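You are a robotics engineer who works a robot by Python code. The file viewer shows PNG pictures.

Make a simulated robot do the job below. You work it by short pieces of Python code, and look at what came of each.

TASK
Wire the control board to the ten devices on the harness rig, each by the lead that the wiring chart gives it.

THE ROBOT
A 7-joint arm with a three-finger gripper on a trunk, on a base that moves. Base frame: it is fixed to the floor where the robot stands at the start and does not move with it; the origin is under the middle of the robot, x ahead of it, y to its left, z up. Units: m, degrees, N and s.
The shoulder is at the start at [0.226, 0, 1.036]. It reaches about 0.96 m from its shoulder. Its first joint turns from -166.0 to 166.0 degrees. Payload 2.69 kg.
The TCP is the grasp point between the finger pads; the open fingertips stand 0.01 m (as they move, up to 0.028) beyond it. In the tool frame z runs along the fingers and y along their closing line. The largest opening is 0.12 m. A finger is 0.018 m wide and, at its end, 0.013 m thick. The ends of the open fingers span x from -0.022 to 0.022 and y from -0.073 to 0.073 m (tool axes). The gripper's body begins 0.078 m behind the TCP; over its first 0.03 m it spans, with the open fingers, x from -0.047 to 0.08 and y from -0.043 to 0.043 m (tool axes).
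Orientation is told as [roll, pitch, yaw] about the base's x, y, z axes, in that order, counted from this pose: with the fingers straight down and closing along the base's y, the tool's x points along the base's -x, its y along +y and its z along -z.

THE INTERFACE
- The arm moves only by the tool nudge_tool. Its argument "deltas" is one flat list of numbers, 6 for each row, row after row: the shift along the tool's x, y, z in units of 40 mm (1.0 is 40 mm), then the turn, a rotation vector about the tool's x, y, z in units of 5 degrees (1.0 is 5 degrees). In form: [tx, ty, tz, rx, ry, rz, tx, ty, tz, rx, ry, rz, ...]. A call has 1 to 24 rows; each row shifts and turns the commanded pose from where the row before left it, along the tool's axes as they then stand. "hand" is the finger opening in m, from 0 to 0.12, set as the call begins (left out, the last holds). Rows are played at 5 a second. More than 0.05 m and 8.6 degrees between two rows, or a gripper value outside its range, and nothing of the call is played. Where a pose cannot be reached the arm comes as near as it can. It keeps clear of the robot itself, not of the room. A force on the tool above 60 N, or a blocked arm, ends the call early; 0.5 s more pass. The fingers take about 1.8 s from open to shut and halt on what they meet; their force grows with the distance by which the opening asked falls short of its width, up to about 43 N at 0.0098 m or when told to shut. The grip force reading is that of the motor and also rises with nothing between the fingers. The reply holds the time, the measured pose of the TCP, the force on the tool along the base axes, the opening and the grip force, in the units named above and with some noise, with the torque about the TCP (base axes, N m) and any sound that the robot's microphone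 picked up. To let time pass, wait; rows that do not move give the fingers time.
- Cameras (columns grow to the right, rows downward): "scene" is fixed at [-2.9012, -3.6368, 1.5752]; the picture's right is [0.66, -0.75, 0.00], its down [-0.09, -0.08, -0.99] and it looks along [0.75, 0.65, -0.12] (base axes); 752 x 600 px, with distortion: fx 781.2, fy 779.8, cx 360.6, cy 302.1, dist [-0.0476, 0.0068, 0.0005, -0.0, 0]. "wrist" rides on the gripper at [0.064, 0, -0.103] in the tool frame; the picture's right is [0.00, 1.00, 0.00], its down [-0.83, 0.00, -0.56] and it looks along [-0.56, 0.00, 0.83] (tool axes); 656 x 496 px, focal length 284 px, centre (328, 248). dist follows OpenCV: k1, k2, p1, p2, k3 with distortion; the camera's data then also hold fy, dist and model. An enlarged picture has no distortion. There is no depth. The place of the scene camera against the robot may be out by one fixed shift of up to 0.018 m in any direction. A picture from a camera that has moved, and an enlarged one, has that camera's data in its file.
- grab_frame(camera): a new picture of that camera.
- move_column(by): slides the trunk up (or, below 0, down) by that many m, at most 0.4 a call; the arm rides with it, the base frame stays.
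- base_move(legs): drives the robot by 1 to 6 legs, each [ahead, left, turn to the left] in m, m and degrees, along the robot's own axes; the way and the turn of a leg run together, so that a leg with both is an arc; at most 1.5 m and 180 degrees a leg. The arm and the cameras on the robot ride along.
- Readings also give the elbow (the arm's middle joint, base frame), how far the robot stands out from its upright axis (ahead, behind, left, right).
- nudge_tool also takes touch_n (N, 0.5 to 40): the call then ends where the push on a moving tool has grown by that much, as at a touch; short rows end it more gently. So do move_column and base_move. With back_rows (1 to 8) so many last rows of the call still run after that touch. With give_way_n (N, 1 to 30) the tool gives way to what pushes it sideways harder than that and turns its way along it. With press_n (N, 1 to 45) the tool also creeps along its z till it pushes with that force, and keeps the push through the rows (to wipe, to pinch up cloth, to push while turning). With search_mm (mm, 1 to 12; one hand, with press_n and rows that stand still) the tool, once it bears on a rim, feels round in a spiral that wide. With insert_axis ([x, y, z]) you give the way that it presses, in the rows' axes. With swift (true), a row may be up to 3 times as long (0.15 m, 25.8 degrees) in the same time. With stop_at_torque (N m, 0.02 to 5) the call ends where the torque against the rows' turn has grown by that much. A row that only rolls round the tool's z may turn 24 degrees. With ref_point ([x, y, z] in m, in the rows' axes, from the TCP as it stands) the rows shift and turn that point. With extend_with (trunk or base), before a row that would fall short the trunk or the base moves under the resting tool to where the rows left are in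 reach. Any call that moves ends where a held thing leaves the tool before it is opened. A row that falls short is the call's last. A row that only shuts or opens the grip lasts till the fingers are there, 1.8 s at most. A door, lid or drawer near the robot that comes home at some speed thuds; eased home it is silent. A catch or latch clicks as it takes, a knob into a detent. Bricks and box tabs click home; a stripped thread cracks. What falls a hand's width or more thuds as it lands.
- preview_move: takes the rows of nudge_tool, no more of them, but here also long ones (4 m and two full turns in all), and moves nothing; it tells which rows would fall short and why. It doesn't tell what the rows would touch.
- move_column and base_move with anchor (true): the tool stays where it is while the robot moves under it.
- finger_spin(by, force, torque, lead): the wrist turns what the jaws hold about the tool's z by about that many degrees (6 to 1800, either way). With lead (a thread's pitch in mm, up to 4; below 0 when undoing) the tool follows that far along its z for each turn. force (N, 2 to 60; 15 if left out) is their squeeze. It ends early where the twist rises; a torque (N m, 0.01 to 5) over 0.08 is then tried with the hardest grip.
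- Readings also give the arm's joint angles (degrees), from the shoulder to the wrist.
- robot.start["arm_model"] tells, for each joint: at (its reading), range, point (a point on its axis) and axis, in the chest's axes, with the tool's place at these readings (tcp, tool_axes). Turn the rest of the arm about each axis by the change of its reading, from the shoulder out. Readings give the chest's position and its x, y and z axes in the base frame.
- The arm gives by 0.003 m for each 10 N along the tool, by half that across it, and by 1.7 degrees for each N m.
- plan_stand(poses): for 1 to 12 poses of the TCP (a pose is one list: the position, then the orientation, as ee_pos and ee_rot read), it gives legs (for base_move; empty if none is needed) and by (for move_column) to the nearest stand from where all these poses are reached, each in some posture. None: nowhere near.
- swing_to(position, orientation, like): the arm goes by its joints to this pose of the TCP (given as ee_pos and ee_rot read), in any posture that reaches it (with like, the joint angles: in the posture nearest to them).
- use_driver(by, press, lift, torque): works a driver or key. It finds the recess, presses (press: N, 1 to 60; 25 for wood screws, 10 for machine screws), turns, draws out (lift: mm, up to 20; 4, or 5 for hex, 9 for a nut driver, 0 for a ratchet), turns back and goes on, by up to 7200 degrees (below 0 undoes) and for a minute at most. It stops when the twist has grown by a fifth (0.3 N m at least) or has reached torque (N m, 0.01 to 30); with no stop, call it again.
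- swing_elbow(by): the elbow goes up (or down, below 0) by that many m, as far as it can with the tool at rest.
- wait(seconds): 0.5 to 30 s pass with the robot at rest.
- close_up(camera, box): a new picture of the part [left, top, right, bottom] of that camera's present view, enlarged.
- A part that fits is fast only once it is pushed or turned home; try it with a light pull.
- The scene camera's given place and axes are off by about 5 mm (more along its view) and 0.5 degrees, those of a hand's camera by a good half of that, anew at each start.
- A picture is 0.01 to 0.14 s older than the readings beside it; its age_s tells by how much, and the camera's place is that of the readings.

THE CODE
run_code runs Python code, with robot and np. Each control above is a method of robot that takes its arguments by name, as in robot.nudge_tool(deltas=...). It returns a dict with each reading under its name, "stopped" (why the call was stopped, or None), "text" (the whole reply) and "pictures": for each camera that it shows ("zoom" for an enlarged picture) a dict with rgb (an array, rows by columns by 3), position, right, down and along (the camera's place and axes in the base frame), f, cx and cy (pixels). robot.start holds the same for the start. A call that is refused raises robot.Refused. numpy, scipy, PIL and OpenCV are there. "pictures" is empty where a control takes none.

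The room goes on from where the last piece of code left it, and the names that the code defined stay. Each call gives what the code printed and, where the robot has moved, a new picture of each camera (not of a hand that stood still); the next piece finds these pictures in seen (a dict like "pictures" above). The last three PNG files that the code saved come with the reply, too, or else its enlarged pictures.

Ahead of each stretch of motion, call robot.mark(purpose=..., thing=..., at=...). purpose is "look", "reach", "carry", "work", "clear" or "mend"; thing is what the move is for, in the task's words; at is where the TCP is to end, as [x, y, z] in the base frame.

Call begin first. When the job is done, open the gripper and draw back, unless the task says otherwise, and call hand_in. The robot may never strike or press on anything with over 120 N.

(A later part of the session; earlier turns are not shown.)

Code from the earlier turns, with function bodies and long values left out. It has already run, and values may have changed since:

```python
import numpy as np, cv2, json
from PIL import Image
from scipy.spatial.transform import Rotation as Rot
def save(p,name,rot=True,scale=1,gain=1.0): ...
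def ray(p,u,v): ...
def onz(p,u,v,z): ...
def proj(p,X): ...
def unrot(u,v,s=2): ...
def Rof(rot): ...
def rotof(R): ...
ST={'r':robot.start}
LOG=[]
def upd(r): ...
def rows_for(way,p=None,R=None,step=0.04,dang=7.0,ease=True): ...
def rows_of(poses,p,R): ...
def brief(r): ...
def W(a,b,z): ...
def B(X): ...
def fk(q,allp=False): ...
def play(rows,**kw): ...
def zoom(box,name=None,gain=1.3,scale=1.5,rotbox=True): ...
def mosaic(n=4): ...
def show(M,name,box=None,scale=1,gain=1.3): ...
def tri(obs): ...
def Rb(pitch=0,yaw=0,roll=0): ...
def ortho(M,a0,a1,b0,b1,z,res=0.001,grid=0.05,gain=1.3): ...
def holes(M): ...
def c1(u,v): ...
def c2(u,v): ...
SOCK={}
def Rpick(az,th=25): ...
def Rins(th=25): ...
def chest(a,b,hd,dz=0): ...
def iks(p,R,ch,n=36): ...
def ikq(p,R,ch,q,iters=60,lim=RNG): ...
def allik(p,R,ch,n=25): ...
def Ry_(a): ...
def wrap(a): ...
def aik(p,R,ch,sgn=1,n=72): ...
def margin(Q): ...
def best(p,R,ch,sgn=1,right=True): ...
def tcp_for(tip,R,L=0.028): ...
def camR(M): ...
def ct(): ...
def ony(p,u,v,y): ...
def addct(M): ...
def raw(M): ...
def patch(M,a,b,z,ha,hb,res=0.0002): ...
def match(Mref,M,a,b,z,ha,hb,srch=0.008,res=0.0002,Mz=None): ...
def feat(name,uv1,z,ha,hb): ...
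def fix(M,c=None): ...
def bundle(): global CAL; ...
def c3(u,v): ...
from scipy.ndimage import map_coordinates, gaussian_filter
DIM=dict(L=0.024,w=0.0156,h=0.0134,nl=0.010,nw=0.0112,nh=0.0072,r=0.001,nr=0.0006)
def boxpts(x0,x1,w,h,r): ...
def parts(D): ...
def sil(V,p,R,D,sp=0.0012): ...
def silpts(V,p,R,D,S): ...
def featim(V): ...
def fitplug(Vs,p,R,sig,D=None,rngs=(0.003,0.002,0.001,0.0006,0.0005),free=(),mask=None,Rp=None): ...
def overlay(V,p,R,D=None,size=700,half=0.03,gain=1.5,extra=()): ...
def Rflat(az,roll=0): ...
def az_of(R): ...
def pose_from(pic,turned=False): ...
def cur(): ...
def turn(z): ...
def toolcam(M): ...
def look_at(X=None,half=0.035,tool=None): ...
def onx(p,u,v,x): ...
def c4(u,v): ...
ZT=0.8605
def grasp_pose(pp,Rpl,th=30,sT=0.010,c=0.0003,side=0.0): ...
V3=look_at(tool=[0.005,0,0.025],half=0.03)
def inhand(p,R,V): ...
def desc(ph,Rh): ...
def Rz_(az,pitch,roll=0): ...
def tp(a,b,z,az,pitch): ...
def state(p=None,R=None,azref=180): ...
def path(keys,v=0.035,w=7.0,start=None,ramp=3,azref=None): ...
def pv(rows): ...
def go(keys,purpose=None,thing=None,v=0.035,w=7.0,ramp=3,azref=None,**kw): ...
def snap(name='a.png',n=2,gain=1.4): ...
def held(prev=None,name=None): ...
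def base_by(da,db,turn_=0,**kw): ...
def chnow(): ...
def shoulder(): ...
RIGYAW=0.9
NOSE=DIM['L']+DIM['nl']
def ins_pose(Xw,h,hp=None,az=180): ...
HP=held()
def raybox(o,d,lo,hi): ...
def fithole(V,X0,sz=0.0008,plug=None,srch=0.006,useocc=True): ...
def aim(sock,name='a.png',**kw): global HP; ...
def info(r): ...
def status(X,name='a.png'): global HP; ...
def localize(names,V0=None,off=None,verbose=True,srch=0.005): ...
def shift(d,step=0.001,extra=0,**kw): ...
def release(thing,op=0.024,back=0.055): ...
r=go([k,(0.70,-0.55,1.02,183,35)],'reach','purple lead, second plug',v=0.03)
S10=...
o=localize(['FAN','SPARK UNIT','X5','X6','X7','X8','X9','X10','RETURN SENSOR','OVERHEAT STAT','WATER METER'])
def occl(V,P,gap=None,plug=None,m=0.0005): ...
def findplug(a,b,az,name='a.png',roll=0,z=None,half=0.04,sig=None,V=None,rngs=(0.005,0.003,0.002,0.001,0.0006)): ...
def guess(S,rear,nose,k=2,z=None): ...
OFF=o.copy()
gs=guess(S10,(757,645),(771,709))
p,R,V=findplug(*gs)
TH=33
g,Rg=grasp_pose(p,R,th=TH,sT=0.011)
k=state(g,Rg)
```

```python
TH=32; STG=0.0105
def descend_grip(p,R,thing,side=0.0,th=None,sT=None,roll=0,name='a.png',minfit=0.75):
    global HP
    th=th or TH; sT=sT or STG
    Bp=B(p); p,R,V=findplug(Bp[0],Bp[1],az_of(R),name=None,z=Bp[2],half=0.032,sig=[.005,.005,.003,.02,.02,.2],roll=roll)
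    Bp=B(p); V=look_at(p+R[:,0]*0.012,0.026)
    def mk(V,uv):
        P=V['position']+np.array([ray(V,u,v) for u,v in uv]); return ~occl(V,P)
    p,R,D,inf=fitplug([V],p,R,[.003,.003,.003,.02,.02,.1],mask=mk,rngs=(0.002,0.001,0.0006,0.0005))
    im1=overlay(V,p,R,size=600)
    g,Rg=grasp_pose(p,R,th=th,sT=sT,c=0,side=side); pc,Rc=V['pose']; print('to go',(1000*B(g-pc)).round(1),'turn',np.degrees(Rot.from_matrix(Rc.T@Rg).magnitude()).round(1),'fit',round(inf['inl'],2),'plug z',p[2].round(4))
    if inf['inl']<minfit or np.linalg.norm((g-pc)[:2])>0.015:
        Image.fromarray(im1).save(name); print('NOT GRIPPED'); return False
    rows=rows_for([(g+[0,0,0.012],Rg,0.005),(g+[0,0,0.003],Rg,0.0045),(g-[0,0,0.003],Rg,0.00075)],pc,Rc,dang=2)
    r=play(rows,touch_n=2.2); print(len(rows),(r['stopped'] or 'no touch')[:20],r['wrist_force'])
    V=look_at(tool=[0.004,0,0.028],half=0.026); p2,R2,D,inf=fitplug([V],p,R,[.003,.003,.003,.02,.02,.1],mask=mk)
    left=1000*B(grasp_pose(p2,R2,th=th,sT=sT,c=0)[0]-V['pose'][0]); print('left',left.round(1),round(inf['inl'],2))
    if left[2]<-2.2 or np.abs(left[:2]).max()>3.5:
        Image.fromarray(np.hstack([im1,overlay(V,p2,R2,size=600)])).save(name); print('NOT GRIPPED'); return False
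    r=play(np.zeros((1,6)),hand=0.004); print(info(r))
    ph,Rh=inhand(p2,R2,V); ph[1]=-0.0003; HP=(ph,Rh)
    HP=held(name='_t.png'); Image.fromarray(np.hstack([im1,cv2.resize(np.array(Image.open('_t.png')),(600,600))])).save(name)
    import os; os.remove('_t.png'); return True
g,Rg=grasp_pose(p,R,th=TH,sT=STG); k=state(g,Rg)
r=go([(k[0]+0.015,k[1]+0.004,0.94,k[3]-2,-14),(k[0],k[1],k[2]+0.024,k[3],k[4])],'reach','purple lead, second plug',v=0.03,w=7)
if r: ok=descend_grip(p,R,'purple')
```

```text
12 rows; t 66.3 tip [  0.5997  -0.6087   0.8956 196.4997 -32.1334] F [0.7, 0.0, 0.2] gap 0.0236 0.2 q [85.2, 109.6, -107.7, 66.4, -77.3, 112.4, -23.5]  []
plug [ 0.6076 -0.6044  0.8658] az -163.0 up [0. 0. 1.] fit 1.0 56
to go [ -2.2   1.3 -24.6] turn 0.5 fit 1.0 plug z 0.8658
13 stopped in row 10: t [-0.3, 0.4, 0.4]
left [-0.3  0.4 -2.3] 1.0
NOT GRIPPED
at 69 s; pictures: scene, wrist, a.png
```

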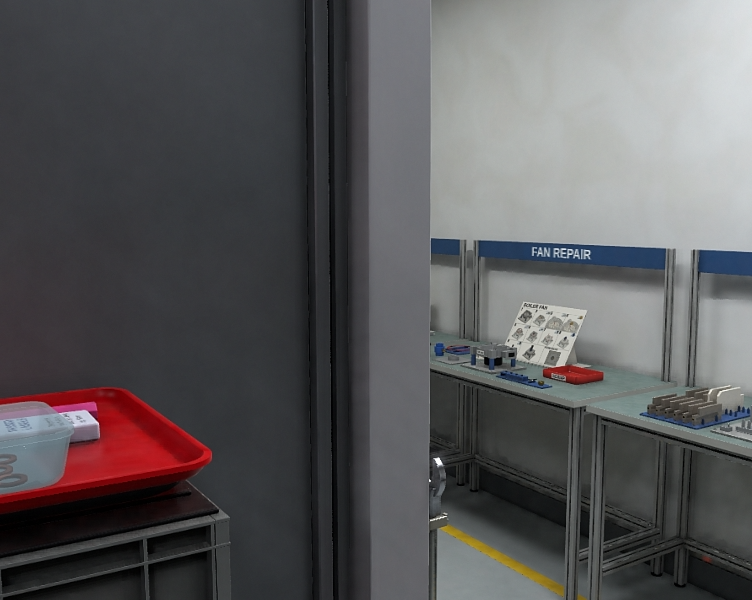

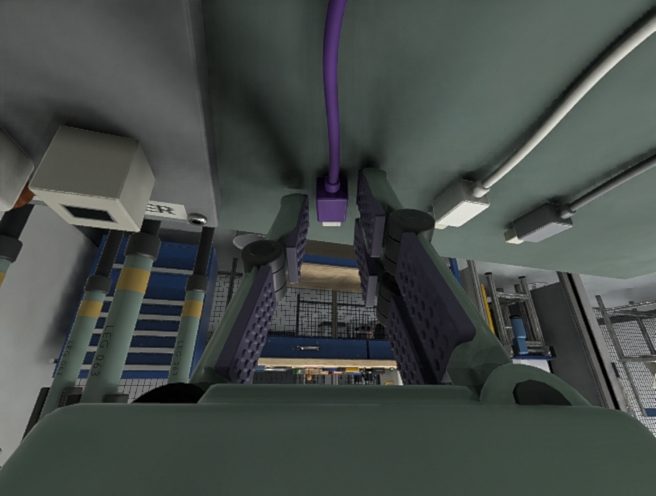

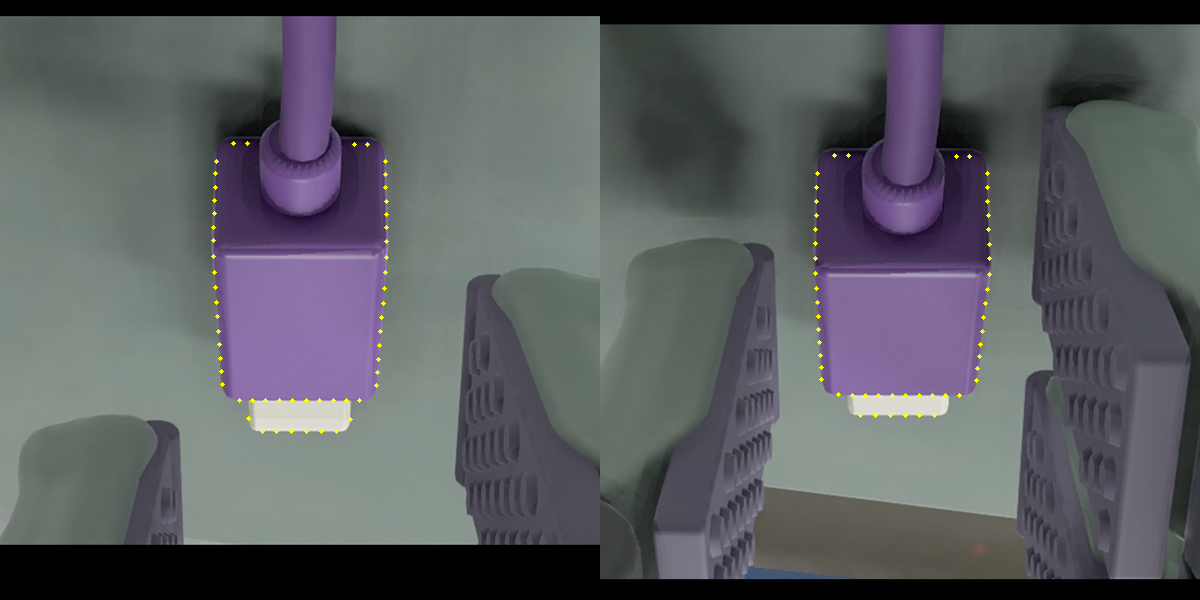

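```python
r=shift([0,0,-0.0015],0.0015,extra=3)
V=look_at(tool=[0.004,0,0.028],half=0.026); p2,R2,D,inf=fitplug([V],p,R,[.004,.004,.004,.02,.02,.1])
print('left',(1000*B(grasp_pose(p2,R2,th=TH,sT=STG,c=0)[0]-V['pose'][0])).round(1),inf['inl'],desc(*inhand(p2,R2,V)))
p3,R3,D,inf=fitplug([V],p2,R2,[.004,.004,.004,.002,.002,.1],free=('L','h','nl'))
print(D,'left',(1000*B(grasp_pose(p3,R3,th=TH,sT=STG,c=0)[0]-V['pose'][0])).round(1))
Image.fromarray(overlay(V,p2,R2,size=1000,gain=2)).save('a.png')
```

```text
({'time_s': 69.6, 'wrist_force': [0.0, 0.3, -0.9], 'mean force': [0.17, 0.08, -0.15], 'moment': [-0.01, -0.01, 0.0], 'finger_gap': 0.0236, 'grip_force': 0.0}, [])
left [ 0.5  1.1 -4.1] 1.0 {'pos': [14.5, -0.9, 29.9], 'theta': np.float64(33.4), 'yaw': np.float64(-0.2), 'roll': np.float64(0.0)}
{'L': np.float64(0.023662017647605088), 'w': 0.0158, 'h': np.float64(0.014213887062144444), 'nl': np.float64(0.011677214204837399), 'nw': 0.011, 'nh': 0.0064, 'r': 0.001, 'nr': 0.0006} left [-0.9  0.7 -3.3]
at 70 s; pictures: scene, wrist, a.png
```

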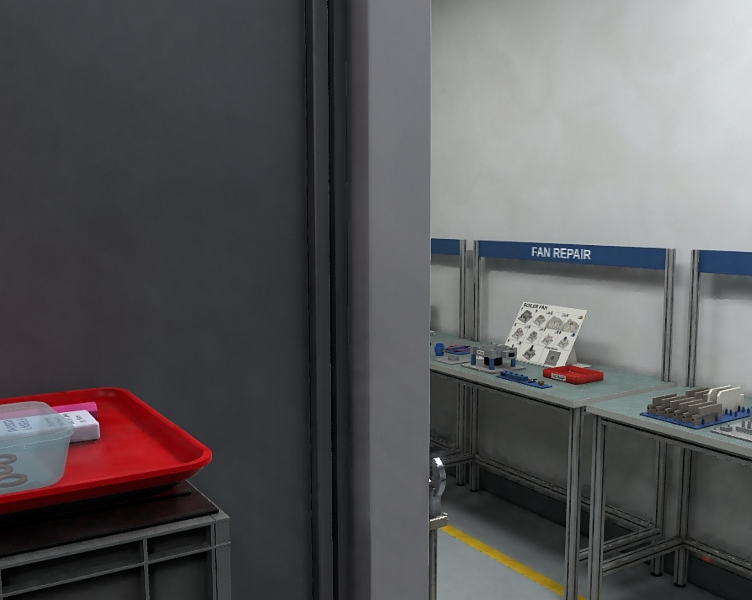

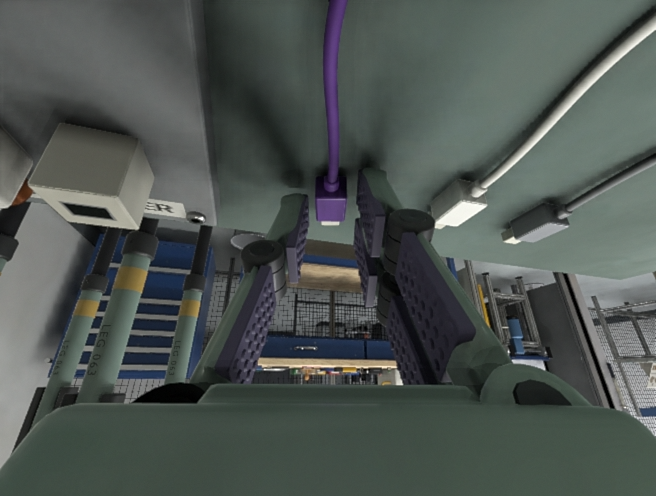

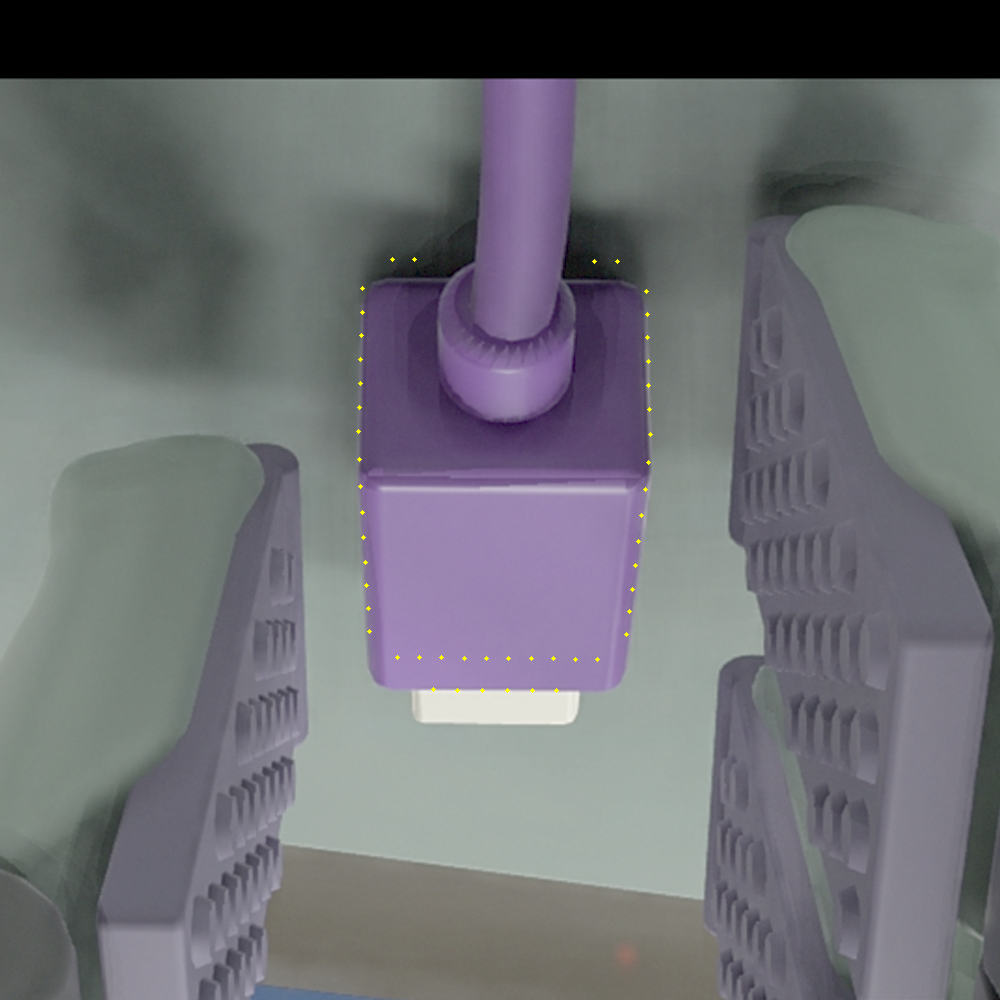

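```python
def escore(V,p,R,D,mask=None):
    S=sil(V,p,R,D); uv,n,sc=silpts(V,p,R,D,S)
    if mask is not None: ok=mask(V,uv); uv,n=uv[ok],n[ok]
    F=featim(V); smp=lambda G: cv2.remap(F,(G[None,:,0]-.5).astype(np.float32),(G[None,:,1]-.5).astype(np.float32),cv2.INTER_LINEAR)[0]
    g=np.max([np.linalg.norm(smp(uv+n*(k+1.5))-smp(uv+n*(k-1.5)),axis=1) for k in (-1.5,0,1.5)],0)
    return float(np.minimum(g,25).mean()/25)
def fmask(V,uv):
    d=V['along']+np.outer((uv[:,0]-V['cx'])/V['f'],V['right'])+np.outer((uv[:,1]-V['cy'])/V['f'],V['down'])
    return ~occl(V,V['position']+d)
def fitms(V,p,R,sig,mask=None,spread=0.003,**kw):
    best_=None
    C=[(escore(V,p+V['down']*i+V['right']*j,R,DIM,mask),i,j) for i in np.arange(-spread,spread+1e-9,0.0005) for j in np.arange(-spread,spread+1e-9,0.0005)]
    C.sort(reverse=True); st=[]
    for c in C:
        if all(np.hypot(c[1]-d[1],c[2]-d[2])>0.0012 for d in st): st.append(c)
        if len(st)==3: break
    for _,i,j in st:
        try: o=fitplug([V],p+V['down']*i+V['right']*j,R,sig,mask=mask,rngs=(0.0015,0.001,0.0006,0.0005),**kw)
        except Exception as e: continue
        o[3]['score']=escore(V,o[0],o[1],o[2],mask)
        if best_ is None or o[3]['score']>best_[3]['score']: best_=o
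    return best_
p2,R2,D,inf=fitms(V,p,Rflat(az_of(R)),[.004,.004,.004,.002,.002,.1],free=('h','nl','nw'))
print(D,inf['score'],'left',(1000*B(grasp_pose(p2,R2,th=TH,sT=STG,c=0)[0]-V['pose'][0])).round(1))
p3,R3,D3,inf=fitms(V3,*fitplug([V3],V3['pose'][0]+V3['pose'][1]@np.array([.0119,-.0003,.0267]),Rflat(180.8),[.003,.003,.003,.002,.002,.1])[:2],[.004,.004,.004,.002,.002,.1],free=('h','nl','nw'))
print(D3,inf['score'],'first grip left',(1000*B(grasp_pose(p3,R3,th=30,sT=0.01,c=0)[0]-V3['pose'][0])).round(1))
Image.fromarray(np.hstack([overlay(V,p2,R2,D,size=750,gain=2),overlay(V3,p3,R3,D3,size=750,gain=2)])).save('a.png')
```

```text
{'L': 0.0235, 'w': 0.0158, 'h': np.float64(0.013232542445243994), 'nl': np.float64(0.010177134912364445), 'nw': np.float64(0.010999799175910749), 'nh': 0.0064, 'r': 0.001, 'nr': 0.0006} 0.9520078897476196 left [-0.8  0.7 -3.2]
{'L': 0.0235, 'w': 0.0158, 'h': np.float64(0.013398129184880663), 'nl': np.float64(0.010239520283635362), 'nw': np.float64(0.010994216611423059), 'nh': 0.0064, 'r': 0.001, 'nr': 0.0006} 0.7983502149581909 first grip left [ 1.   0.4 -0.7]
at 70 s; pictures: a.png
```

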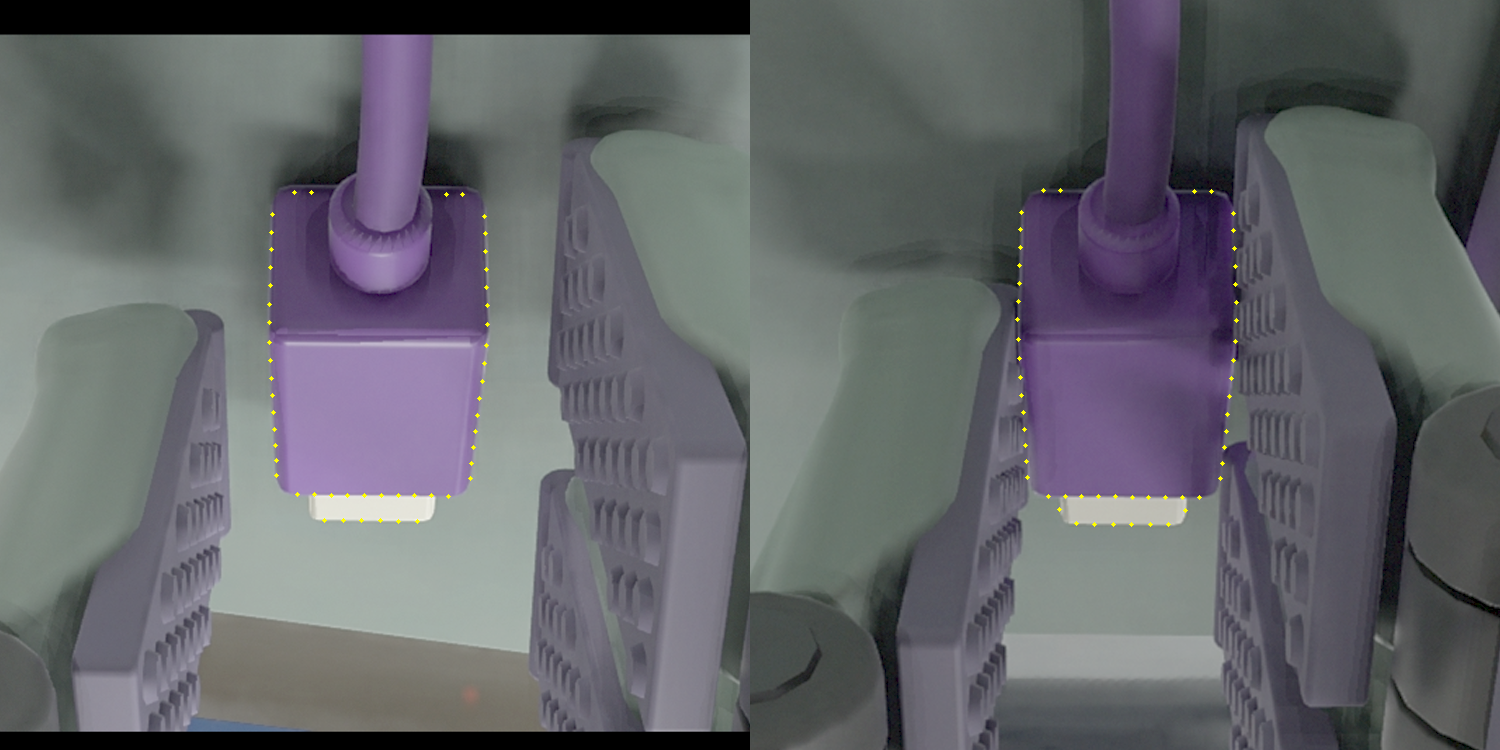

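```python
DIM.update(h=0.0134,nl=0.0102)
for r_ in LOG[-3:]: print(r_['ee_pos'],r_['joint angles'],(fk(r_['joint angles'])[0]+r_['chest position']).round(4),r_['chest position'])
r=shift([0,0,-0.003],0.001,extra=3)
print(r['ee_pos'],r['joint angles'],(fk(r['joint angles'])[0]+r['chest position']).round(4))
V=look_at(tool=[0.004,0,0.028],half=0.026); p2,R2,D,inf=fitms(V,p2,R2,[.004,.004,.004,.002,.002,.1])
print('left',(1000*B(grasp_pose(p2,R2,th=TH,sT=STG,c=0)[0]-V['pose'][0])).round(1),inf['score'],desc(*inhand(p2,R2,V)))
Image.fromarray(overlay(V,p2,R2,size=750,gain=2)).save('a.png')
```

```text
[0.3961, -0.7662, 0.9189] [85.2, 109.6, -107.7, 66.4, -77.3, 112.4, -23.5] [ 0.3949 -0.7643  0.9192] [0.0417, -0.2563, 1.0391]
[0.3943, -0.7625, 0.8972] [85.9, 108.1, -108.3, 68.3, -77.9, 110.6, -22.0] [ 0.3928 -0.7621  0.8964] [0.0418, -0.2563, 1.039]
[0.3944, -0.7639, 0.8971] [85.8, 108.2, -108.3, 68.3, -78.0, 110.6, -22.5] [ 0.3937 -0.7623  0.8975] [0.0419, -0.2564, 1.0391]
({'time_s': 70.9, 'wrist_force': [0.7, -0.3, 2.8], 'mean force': [0.56, -0.58, 2.22], 'moment': [-0.04, -0.03, -0.02], 'finger_gap': 0.0236, 'grip_force': 0.1}, [])
[0.3943, -0.7639, 0.8951] [85.8, 108.1, -108.3, 68.3, -78.2, 110.4, -22.3] [ 0.3938 -0.7629  0.8964]
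left [-1.1  0.7 -1.7] 0.9419212937355042 {'pos': [11.7, -1.2, 28.6], 'theta': np.float64(32.0), 'yaw': np.float64(-0.3), 'roll': np.float64(0.3)}
at 71 s; pictures: scene, wrist, a.png
```

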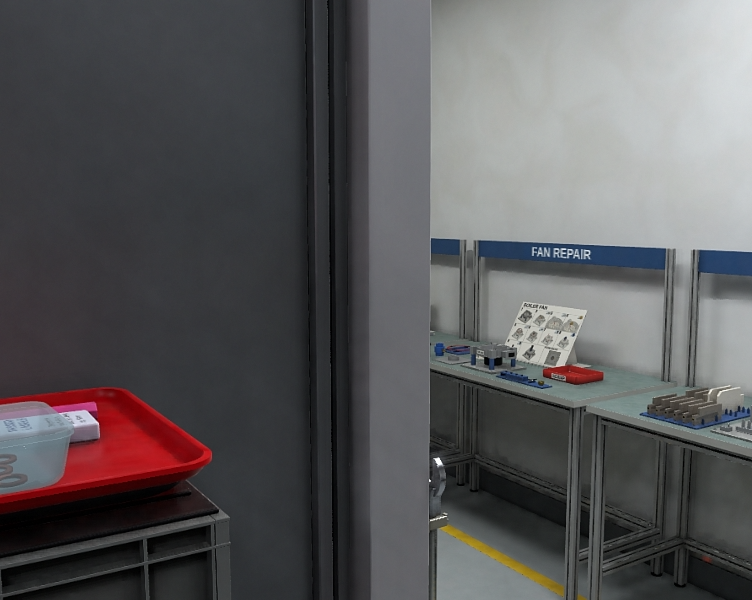

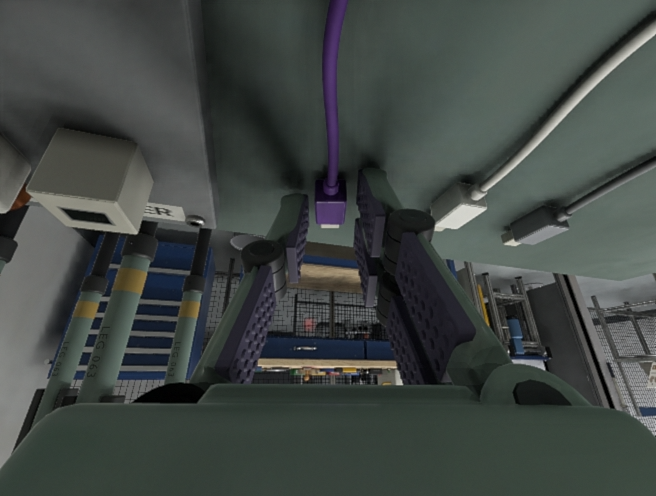

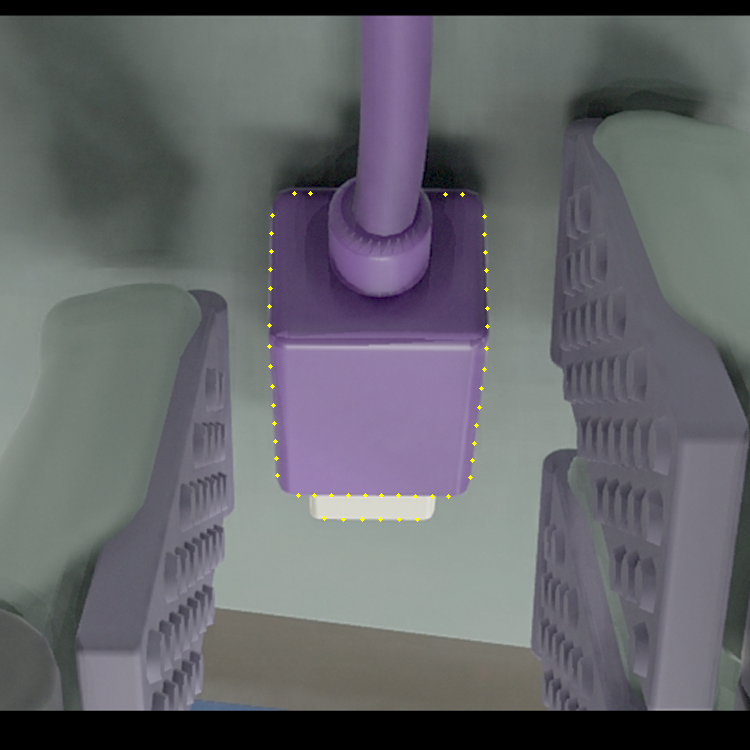

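```python
def held(prev=None,name=None):
    V=look_at(tool=[0.004,0,0.028],half=0.028); pc,Rc=V['pose']; ph,Rh=prev or HP
    p,R,D,inf=fitms(V,pc+Rc@ph,Rc@Rh,[.002,.0005,.002,.03,.12,.03],spread=0.001)
    if name: Image.fromarray(overlay(V,p,R,size=600,gain=1.8)).save(name)
    h=inhand(p,R,V); print('in hand',desc(*h),round(inf['inl'],2),round(inf['score'],2)); return h
r=play(np.zeros((1,6)),hand=0.004); print(info(r))
ph,Rh=inhand(p2,R2,V); ph[1]=-0.0003; HP=(ph,Rh); HP=held(name='a.png')
if 0.0145<r['finger_gap']<0.017:
    g,Rg=ins_pose(W(*(SOCK['X10']+OFF)),0.016); k=state(g,Rg); k0=state()
    r=go([(k0[0]+0.003,k0[1],0.905,k0[3],-28),(0.635,-0.59,0.98,192,5),(0.695,-0.52,1.0,184,48),(k[0]-0.002,k[1]-0.002,k[2]+0.02,k[3],k[4]-1),k],'carry','purple lead, second plug to X10',v=0.028)
    if r:
        X,pc=aim('X10','b.png'); o=localize(['X7','X8','X9','SPARK UNIT','FAN']); S11=snap('c.png')
```

```text
({'time_s': 71.9, 'wrist_force': [0.1, -0.7, 3.3], 'mean force': [0.05, -0.91, 2.3], 'moment': [-0.03, -0.01, 0.01], 'finger_gap': 0.0158, 'grip_force': 43.0}, [])
in hand {'pos': [11.4, -0.3, 28.6], 'theta': np.float64(31.5), 'yaw': np.float64(0.4), 'roll': np.float64(0.5)} 0.98 0.84
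NOT RUN 18 would fall short: row 14 (row 14: the arm would meet the robot's body; short by 0.019 m and 7.0 degrees; another posture of the arm reaches the last pose; with extend_with the robot looks for a place from which the rows are in reach)
at 72 s; pictures: scene, wrist, a.png
```

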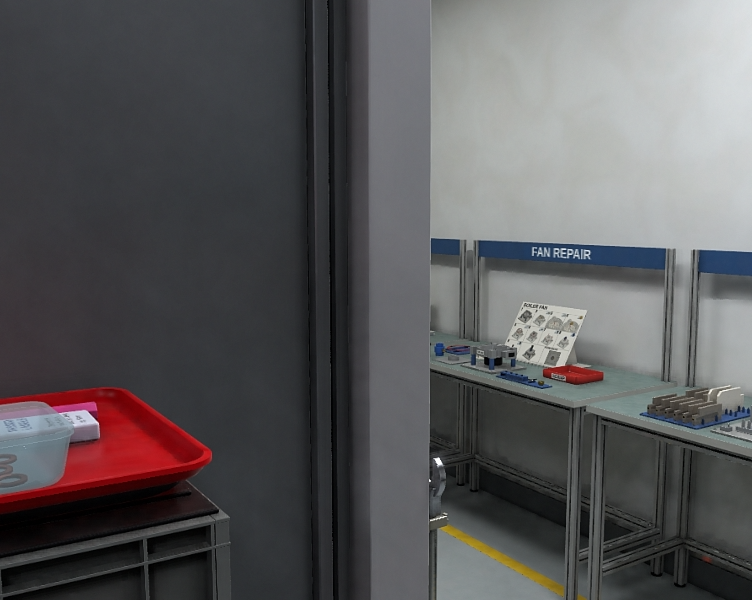

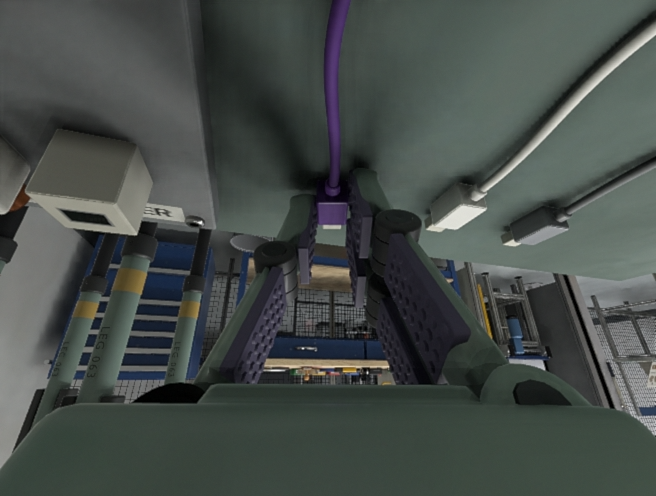

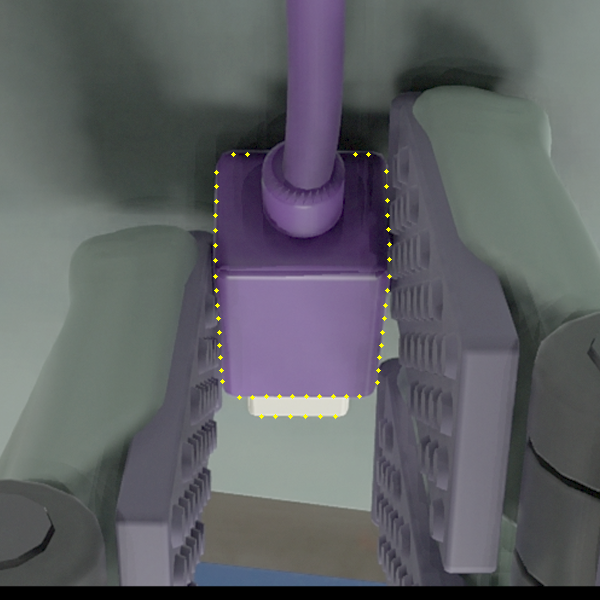

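```python
opts=[[(k0[0]+0.003,k0[1],0.905,k0[3],-28),(0.66,-0.60,0.98,192,5),(0.725,-0.54,0.99,184,48),(k[0]+0.002,k[1]-0.01,k[2]+0.02,k[3],k[4]-1),k],
[(k0[0]+0.003,k0[1],0.905,k0[3],-28),(0.66,-0.60,0.96,192,10),(0.715,-0.57,0.97,184,54),(k[0],k[1]-0.02,k[2]+0.02,k[3],k[4]),k],
[(k0[0]+0.003,k0[1],0.905,k0[3],-28),(0.66,-0.58,0.98,192,0),(0.72,-0.50,1.0,184,35),(k[0],k[1],k[2]+0.02,k[3],k[4]-4),k]]
for o_ in opts:
    rows,poses=path(o_,0.028); print(len(rows),pv(rows))
rows,poses=path([(k0[0]+0.003,k0[1],0.905,k0[3],-28),(0.635,-0.59,0.98,192,5),(0.695,-0.52,1.0,184,48),(k[0]-0.002,k[1]-0.002,k[2]+0.02,k[3],k[4]-1),k],0.028)
for i in (11,12,13,14,17):
    Q=aik(*poses[i],chnow(),n=24); Q=Q[(Q[:,2]<0)&(margin(Q)>0)]; print(i+1,state(*poses[i]).round(3)); print(Q.round(0))
```

```text
18 would fall short: row 15 (row 15: the arm would meet the robot's body; short by 0.028 m and 6.0 degrees; another posture of the arm reaches the last pose; with extend_with the robot looks for a place from which the rows are in reach)
19 would fall short: row 14 (row 14: the arm would meet the robot's body; short by 0.005 m and 3.0 degrees; another posture of the arm reaches the last pose; with extend_with the robot looks for a place from which the rows are in reach)
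17 would fall short: row 15 (row 15: the arm would meet the robot's body; short by 0.021 m and 6.0 degrees; another posture of the arm reaches the last pose; with extend_with the robot looks for a place from which the rows are in reach)
12 [  0.675  -0.548   0.997 186.779  35.403]
[[ 121.  102.  -74.  102.  -72.   67.   -4.]
 [ 117.   91.  -65.  102.  -82.   78.   -2.]
 [ 111.   81.  -55.  102.  -92.   90.   -1.]
 [ 103.   72.  -44.  102. -101.  102.   -2.]
 [  93.   65.  -31.  102. -112.  113.   -6.]]
13 [  0.685  -0.535   0.999 185.455  41.871]
[[ 126.  112.  -82.  107.  -63.   49.   -6.]
 [ 123.  100.  -74.  107.  -75.   60.   -0.]
 [ 119.   89.  -65.  107.  -85.   72.    2.]
 [ 113.   78.  -56.  107.  -94.   84.    2.]
 [ 105.   69.  -44.  107. -103.   96.    0.]
 [  94.   62.  -31.  107. -113.  108.   -4.]]
14 [  0.695  -0.519   1.    183.922  48.291]
[[  81.   52.  -15.  112. -126.  113.   -8.]
 [ 127.  109.  -82.  112.  -70.   42.    1.]
 [ 125.   97.  -74.  112.  -81.   54.    5.]
 [ 120.   86.  -66.  112.  -90.   66.    7.]
 [ 114.   75.  -56.  112.  -98.   78.    6.]
 [ 106.   65.  -45.  112. -106.   91.    3.]
 [  95.   57.  -31.  112. -115.  102.   -1.]]
15 [  0.705  -0.5     0.986 182.128  53.543]
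[[  80.   46.  -16.  118. -128.  107.   -7.]
 [ 128.  107.  -84.  118.  -82.   34.   13.]
 [ 126.   94.  -76.  118.  -91.   47.   14.]
 [ 122.   82.  -69.  118.  -98.   60.   13.]
 [ 116.   71.  -59.  118. -104.   73.   10.]
 [ 108.   60.  -48.  118. -111.   85.    6.]
 [  96.   52.  -34.  118. -119.   97.    1.]]
18 [  0.715  -0.483   0.939 180.9    58.539]
[[  87.   36.  -25.  124. -131.   96.   -8.]
 [ 127.  106.  -92.  124. -106.   24.   33.]
 [ 127.   92.  -85.  124. -107.   37.   25.]
 [ 125.   79.  -78.  124. -110.   50.   19.]
 [ 121.   66.  -70.  124. -113.   62.   14.]
 [ 114.   54.  -59.  124. -118.   74.    7.]
 [ 104.   44.  -45.  124. -124.   85.    0.]]
at 72 s; pictures: scene, wrist
```

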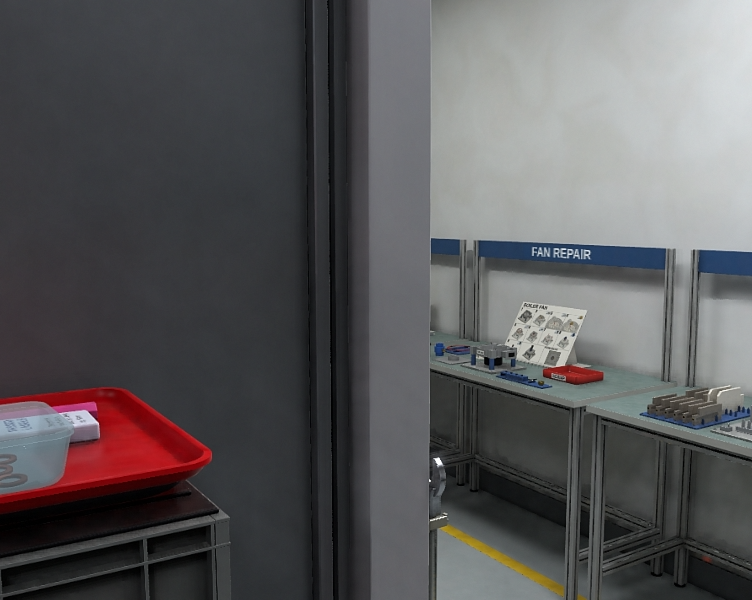

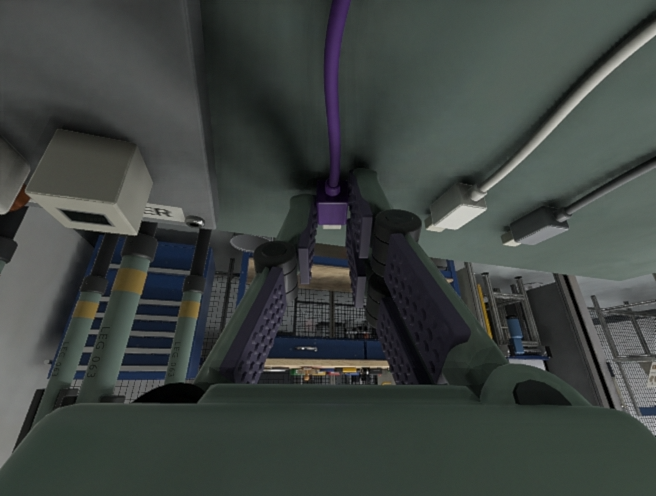

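```python
opts=[[(k0[0]+0.003,k0[1],0.905,k0[3],-28),(0.68,-0.61,0.97,192,10),(0.76,-0.58,0.98,184,54),(k[0]+0.01,k[1]-0.02,k[2]+0.025,k[3],k[4]),k],
[(k0[0]+0.003,k0[1],0.905,k0[3],-28),(0.66,-0.60,0.96,192,10),(0.715,-0.60,0.96,184,58),(k[0],k[1]-0.03,k[2]+0.02,k[3],k[4]),k],
[(k0[0]+0.003,k0[1],0.905,k0[3],-28),(0.66,-0.60,0.96,180,10),(0.715,-0.57,0.97,172,54),(k[0],k[1]-0.02,k[2]+0.02,k[3]-3,k[4]),k],
[(k0[0]+0.003,k0[1],0.905,k0[3],-28),(0.66,-0.60,0.96,192,10),(0.715,-0.57,0.97,184,54),(k[0],k[1]-0.02,k[2]+0.02,k[3],k[4]),k]]
for o_ in opts:
  for v,w in ((0.028,7),(0.022,5.6)):
    rows,poses=path(o_,v,w); print(len(rows),pv(rows)[:120])
```

```text
20 would fall short: row 17 (row 17: the arm would meet the robot's body; short by 0.028 m and 1.0 degrees; another posture
24 would fall short: row 20 (row 20: the arm would meet the robot's body; short by 0.018 m and 1.0 degrees; another posture
21 every row is in reach
25 every row is in reach
19 would fall short: row 13 (row 13: the arm would meet the robot's body; short by 0.004 m and 3.0 degrees; another posture
24 every row is in reach
19 would fall short: row 14 (row 14: the arm would meet the robot's body; short by 0.005 m and 3.0 degrees; another posture
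23 would fall short: row 17 (row 17: the arm would meet the robot's body; short by 0.007 m and 5.0 degrees; another posture
at 72 s; pictures: scene, wrist
```

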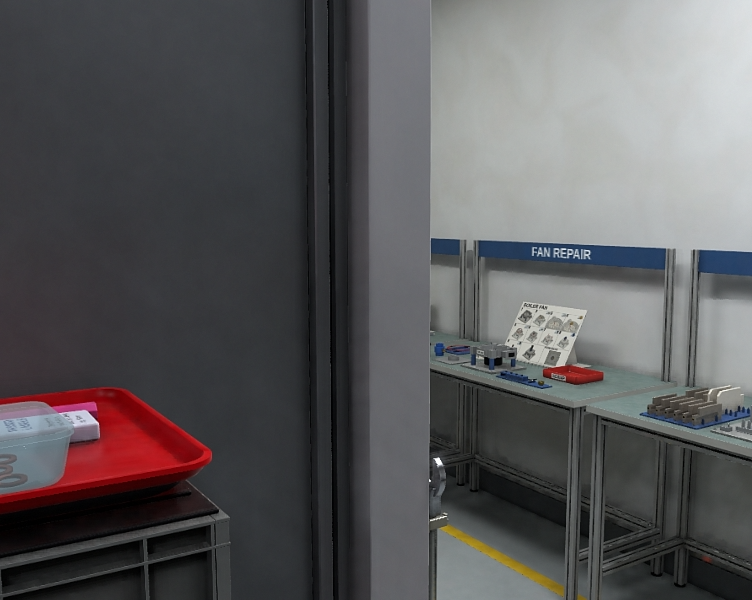

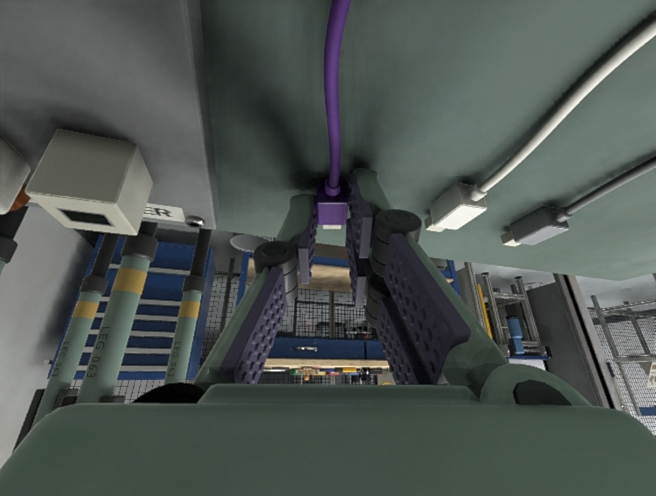

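```python
r=go(opts[1],'carry','purple lead, second plug to X10',v=0.028)
if r:
    o=localize(['X7','X8','X9','SPARK UNIT','FAN'])
    if o is not None: OFF=o
    X,pc=aim('X10','b.png',sz=0.0002); S11=snap('c.png')
```

```text
21 rows; t 77.3 tip [  0.712   -0.4819   0.9333 180.7949  56.1269] F [0.0, -0.4, -0.2] gap 0.0158 42.5 q [119.7, 67.0, -68.6, 123.8, -112.3, 65.1, 14.0]  []
offset mm [-0.1 -4.3 -2.1] sd/0.1mm [0.13 0.06 0.15] [('X7', 1.0, np.float64(0.08)), ('X8', 1.0, np.float64(0.19)), ('X9', 1.0, np.float64(0.39)), ('SPARK UNIT', 1.0, np.float64(0.09)), ('FAN', 1.0, np.float64(0.45))]
in hand {'pos': [11.5, -0.3, 29.1], 'theta': np.float64(30.4), 'yaw': np.float64(0.5), 'roll': np.float64(0.4)} 1.0 | hole [ 0.7218 -0.482   0.8989] vs map [-0.5 -3.9 -2.1] fit 0.42 | nose-hole mm [-4.5  0.3  9.9] axis [-0.06  -0.005 -0.998]
at 77 s; pictures: scene, wrist, b.png, c.png
```

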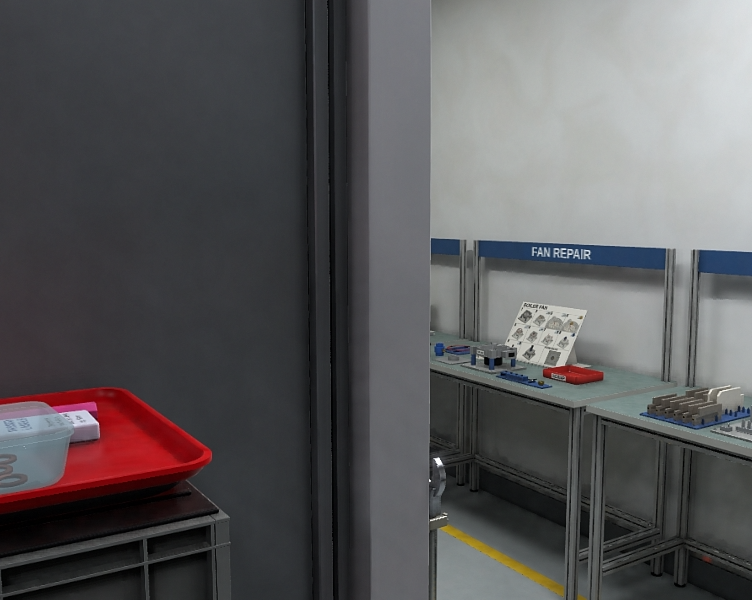

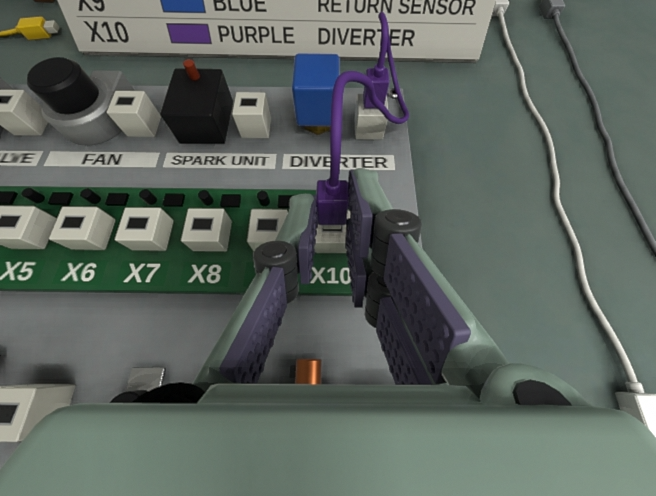

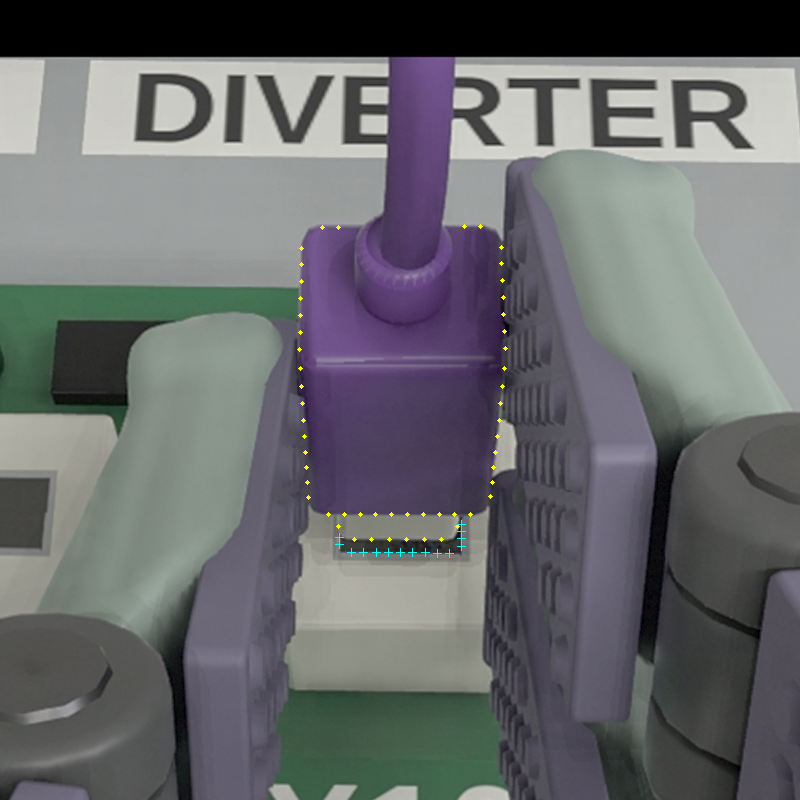

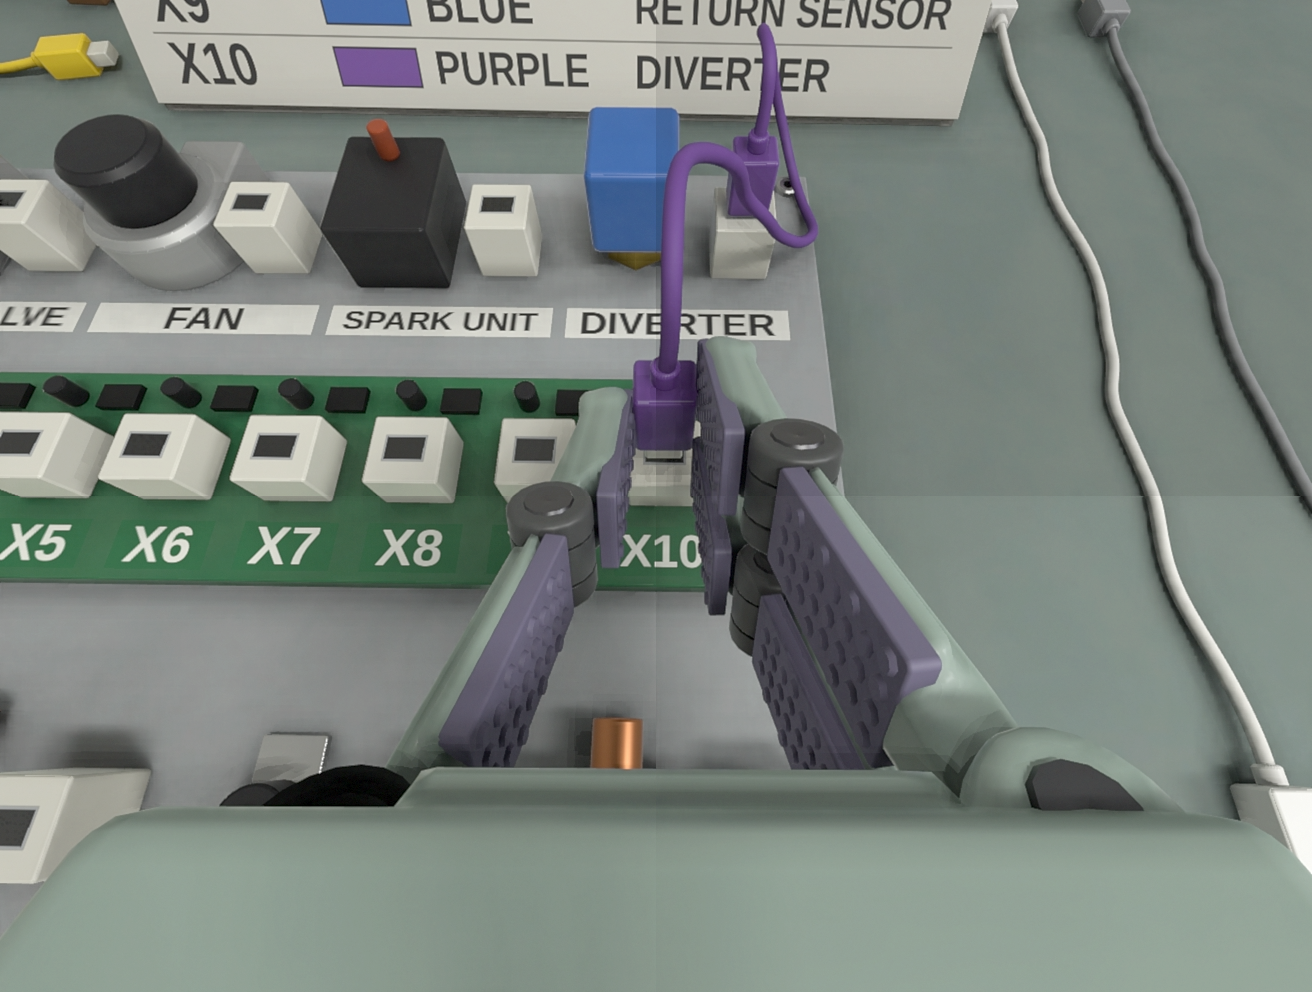

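```python
print(LOG[-1]['text']); print(state().round(4),k)
print(pv(np.zeros((2,6))))
t,Rk=fk(LOG[-1]['joint angles']); c,Rc=chnow(); print(state(c+Rc@t,Rc@Rk).round(4))
for r_ in LOG[-6:]: print(r_['time_s'],r_['ee_rot'],state(np.array(r_['ee_pos']),Rof(r_['ee_rot'])).round(4))
print(k0)
```

```text
time_s: 77.3
ee_pos: [0.5049, -0.6729, 0.9518]
ee_rot: [-0.2, 56.1, 162.7]
wrist_force: [0.0, -0.4, -0.2]
moment: [0.01, 0.05, 0.0]
finger_gap: 0.0158
grip_force: 42.5
joint angles: [119.7, 67.0, -68.6, 123.8, -112.3, 65.1, 14.0]
elbow: [0.0068, -0.5679, 0.9077]
joints allow a turn about the tool's z of: [180.0, -10.0]
trunk travel left (down, up): [-0.616, -0.003]
robot x, y, heading: [-0.0826, -0.2576, -0.0]
stands out: [0.621, 0.306, 0.306, 0.445]
chest position: [0.0417, -0.2577, 1.0364]
chest axes: [[1.0, 0.0, 0.0], [0.0, 1.0, 0.0001], [0.0, -0.0001, 1.0]]
[  0.712   -0.4819   0.9333 180.7949  56.1269] [  0.71496062  -0.48299551   0.93875237 180.9         58.53871633]
every row is in reach
[  0.7129  -0.481    0.9345 180.732   56.1043]
66.3 [0.2, -32.3, 178.2] [  0.6023  -0.6074   0.8952 196.5    -32.3   ]
68.7 [0.1, -32.1, 178.3] [  0.5995  -0.6044   0.8735 196.6    -32.1   ]
69.6 [0.1, -32.1, 178.9] [  0.6001  -0.6059   0.8734 197.2    -32.1   ]
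70.9 [0.3, -32.0, 178.7] [  0.6001  -0.6059   0.8714 197.     -32.    ]
71.9 [0.3, -32.1, 178.7] [  0.6002  -0.6061   0.871  197.     -32.1   ]
77.3 [-0.2, 56.1, 162.7] [  0.7139  -0.4798   0.9362 181.      56.1   ]
[  0.59921034  -0.60971155   0.87276882 197.02295352 -32.01866687]
at 77 s; pictures: scene, wrist
```

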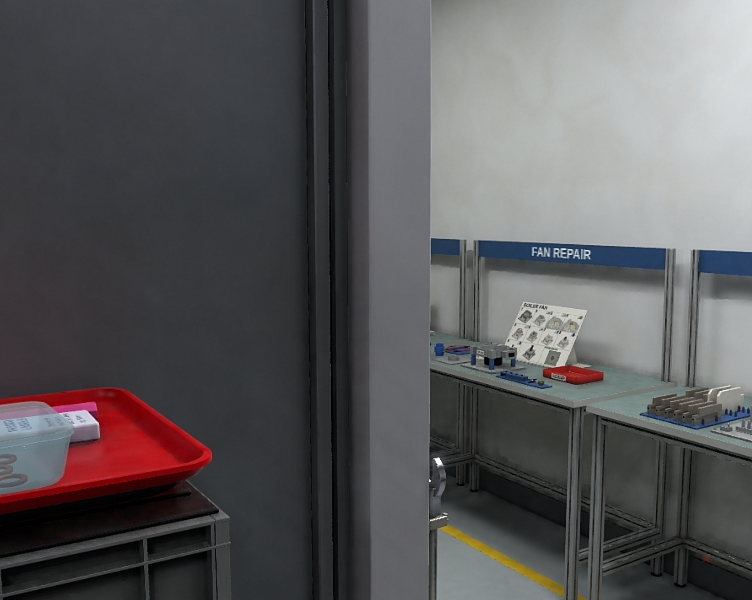

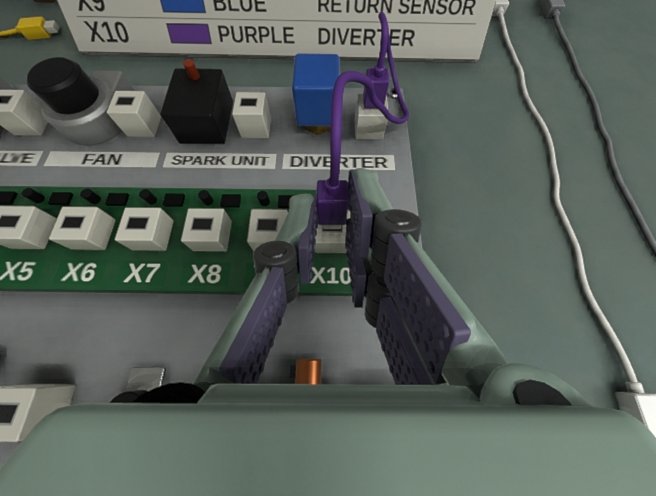

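```python
r=upd(robot.swing_elbow(by=-0.09)); brief(r); print(state().round(4))
o=localize(['X7','X8','X9','SPARK UNIT'])
if o is not None: OFF=o
X,pc=aim('X10','b.png',sz=0.0002)
```

```text
{'time_s': 78.5, 'ee_pos': [0.5052, -0.6734, 0.9523], 'ee_rot': [-0.3, 56.1, 162.7], 'wrist_force': [0.5, -0.6, -0.6], 'moment': [0.0, 0.01, -0.02], 'finger_gap': 0.0158, 'grip_force': 42.9, 'joint angles': [107.0, 48.6, -50.5, 123.7, -121.2, 83.9, 4.0], 'elbow': [0.0833, -0.5386, 0.8169], 'stopped': None}
[  0.7114  -0.4829   0.934  180.9854  56.042 ]
offset mm [-1.3 -4.6 -1.7] sd/0.1mm [0.14 0.07 0.18] [('X7', 1.0, np.float64(0.17)), ('X8', 1.0, np.float64(0.07)), ('X9', 1.0, np.float64(0.25)), ('SPARK UNIT', 1.0, np.float64(0.17))]
in hand {'pos': [11.6, -0.3, 29.0], 'theta': np.float64(30.3), 'yaw': np.float64(0.4), 'roll': np.float64(0.3)} 1.0 | hole [ 0.7208 -0.4823  0.8992] vs map [-1.5 -4.2 -1.8] fit 0.47 | nose-hole mm [-4.3 -0.3 10.4] axis [-0.063 -0.007 -0.998]
at 79 s; pictures: scene, wrist, b.png
```

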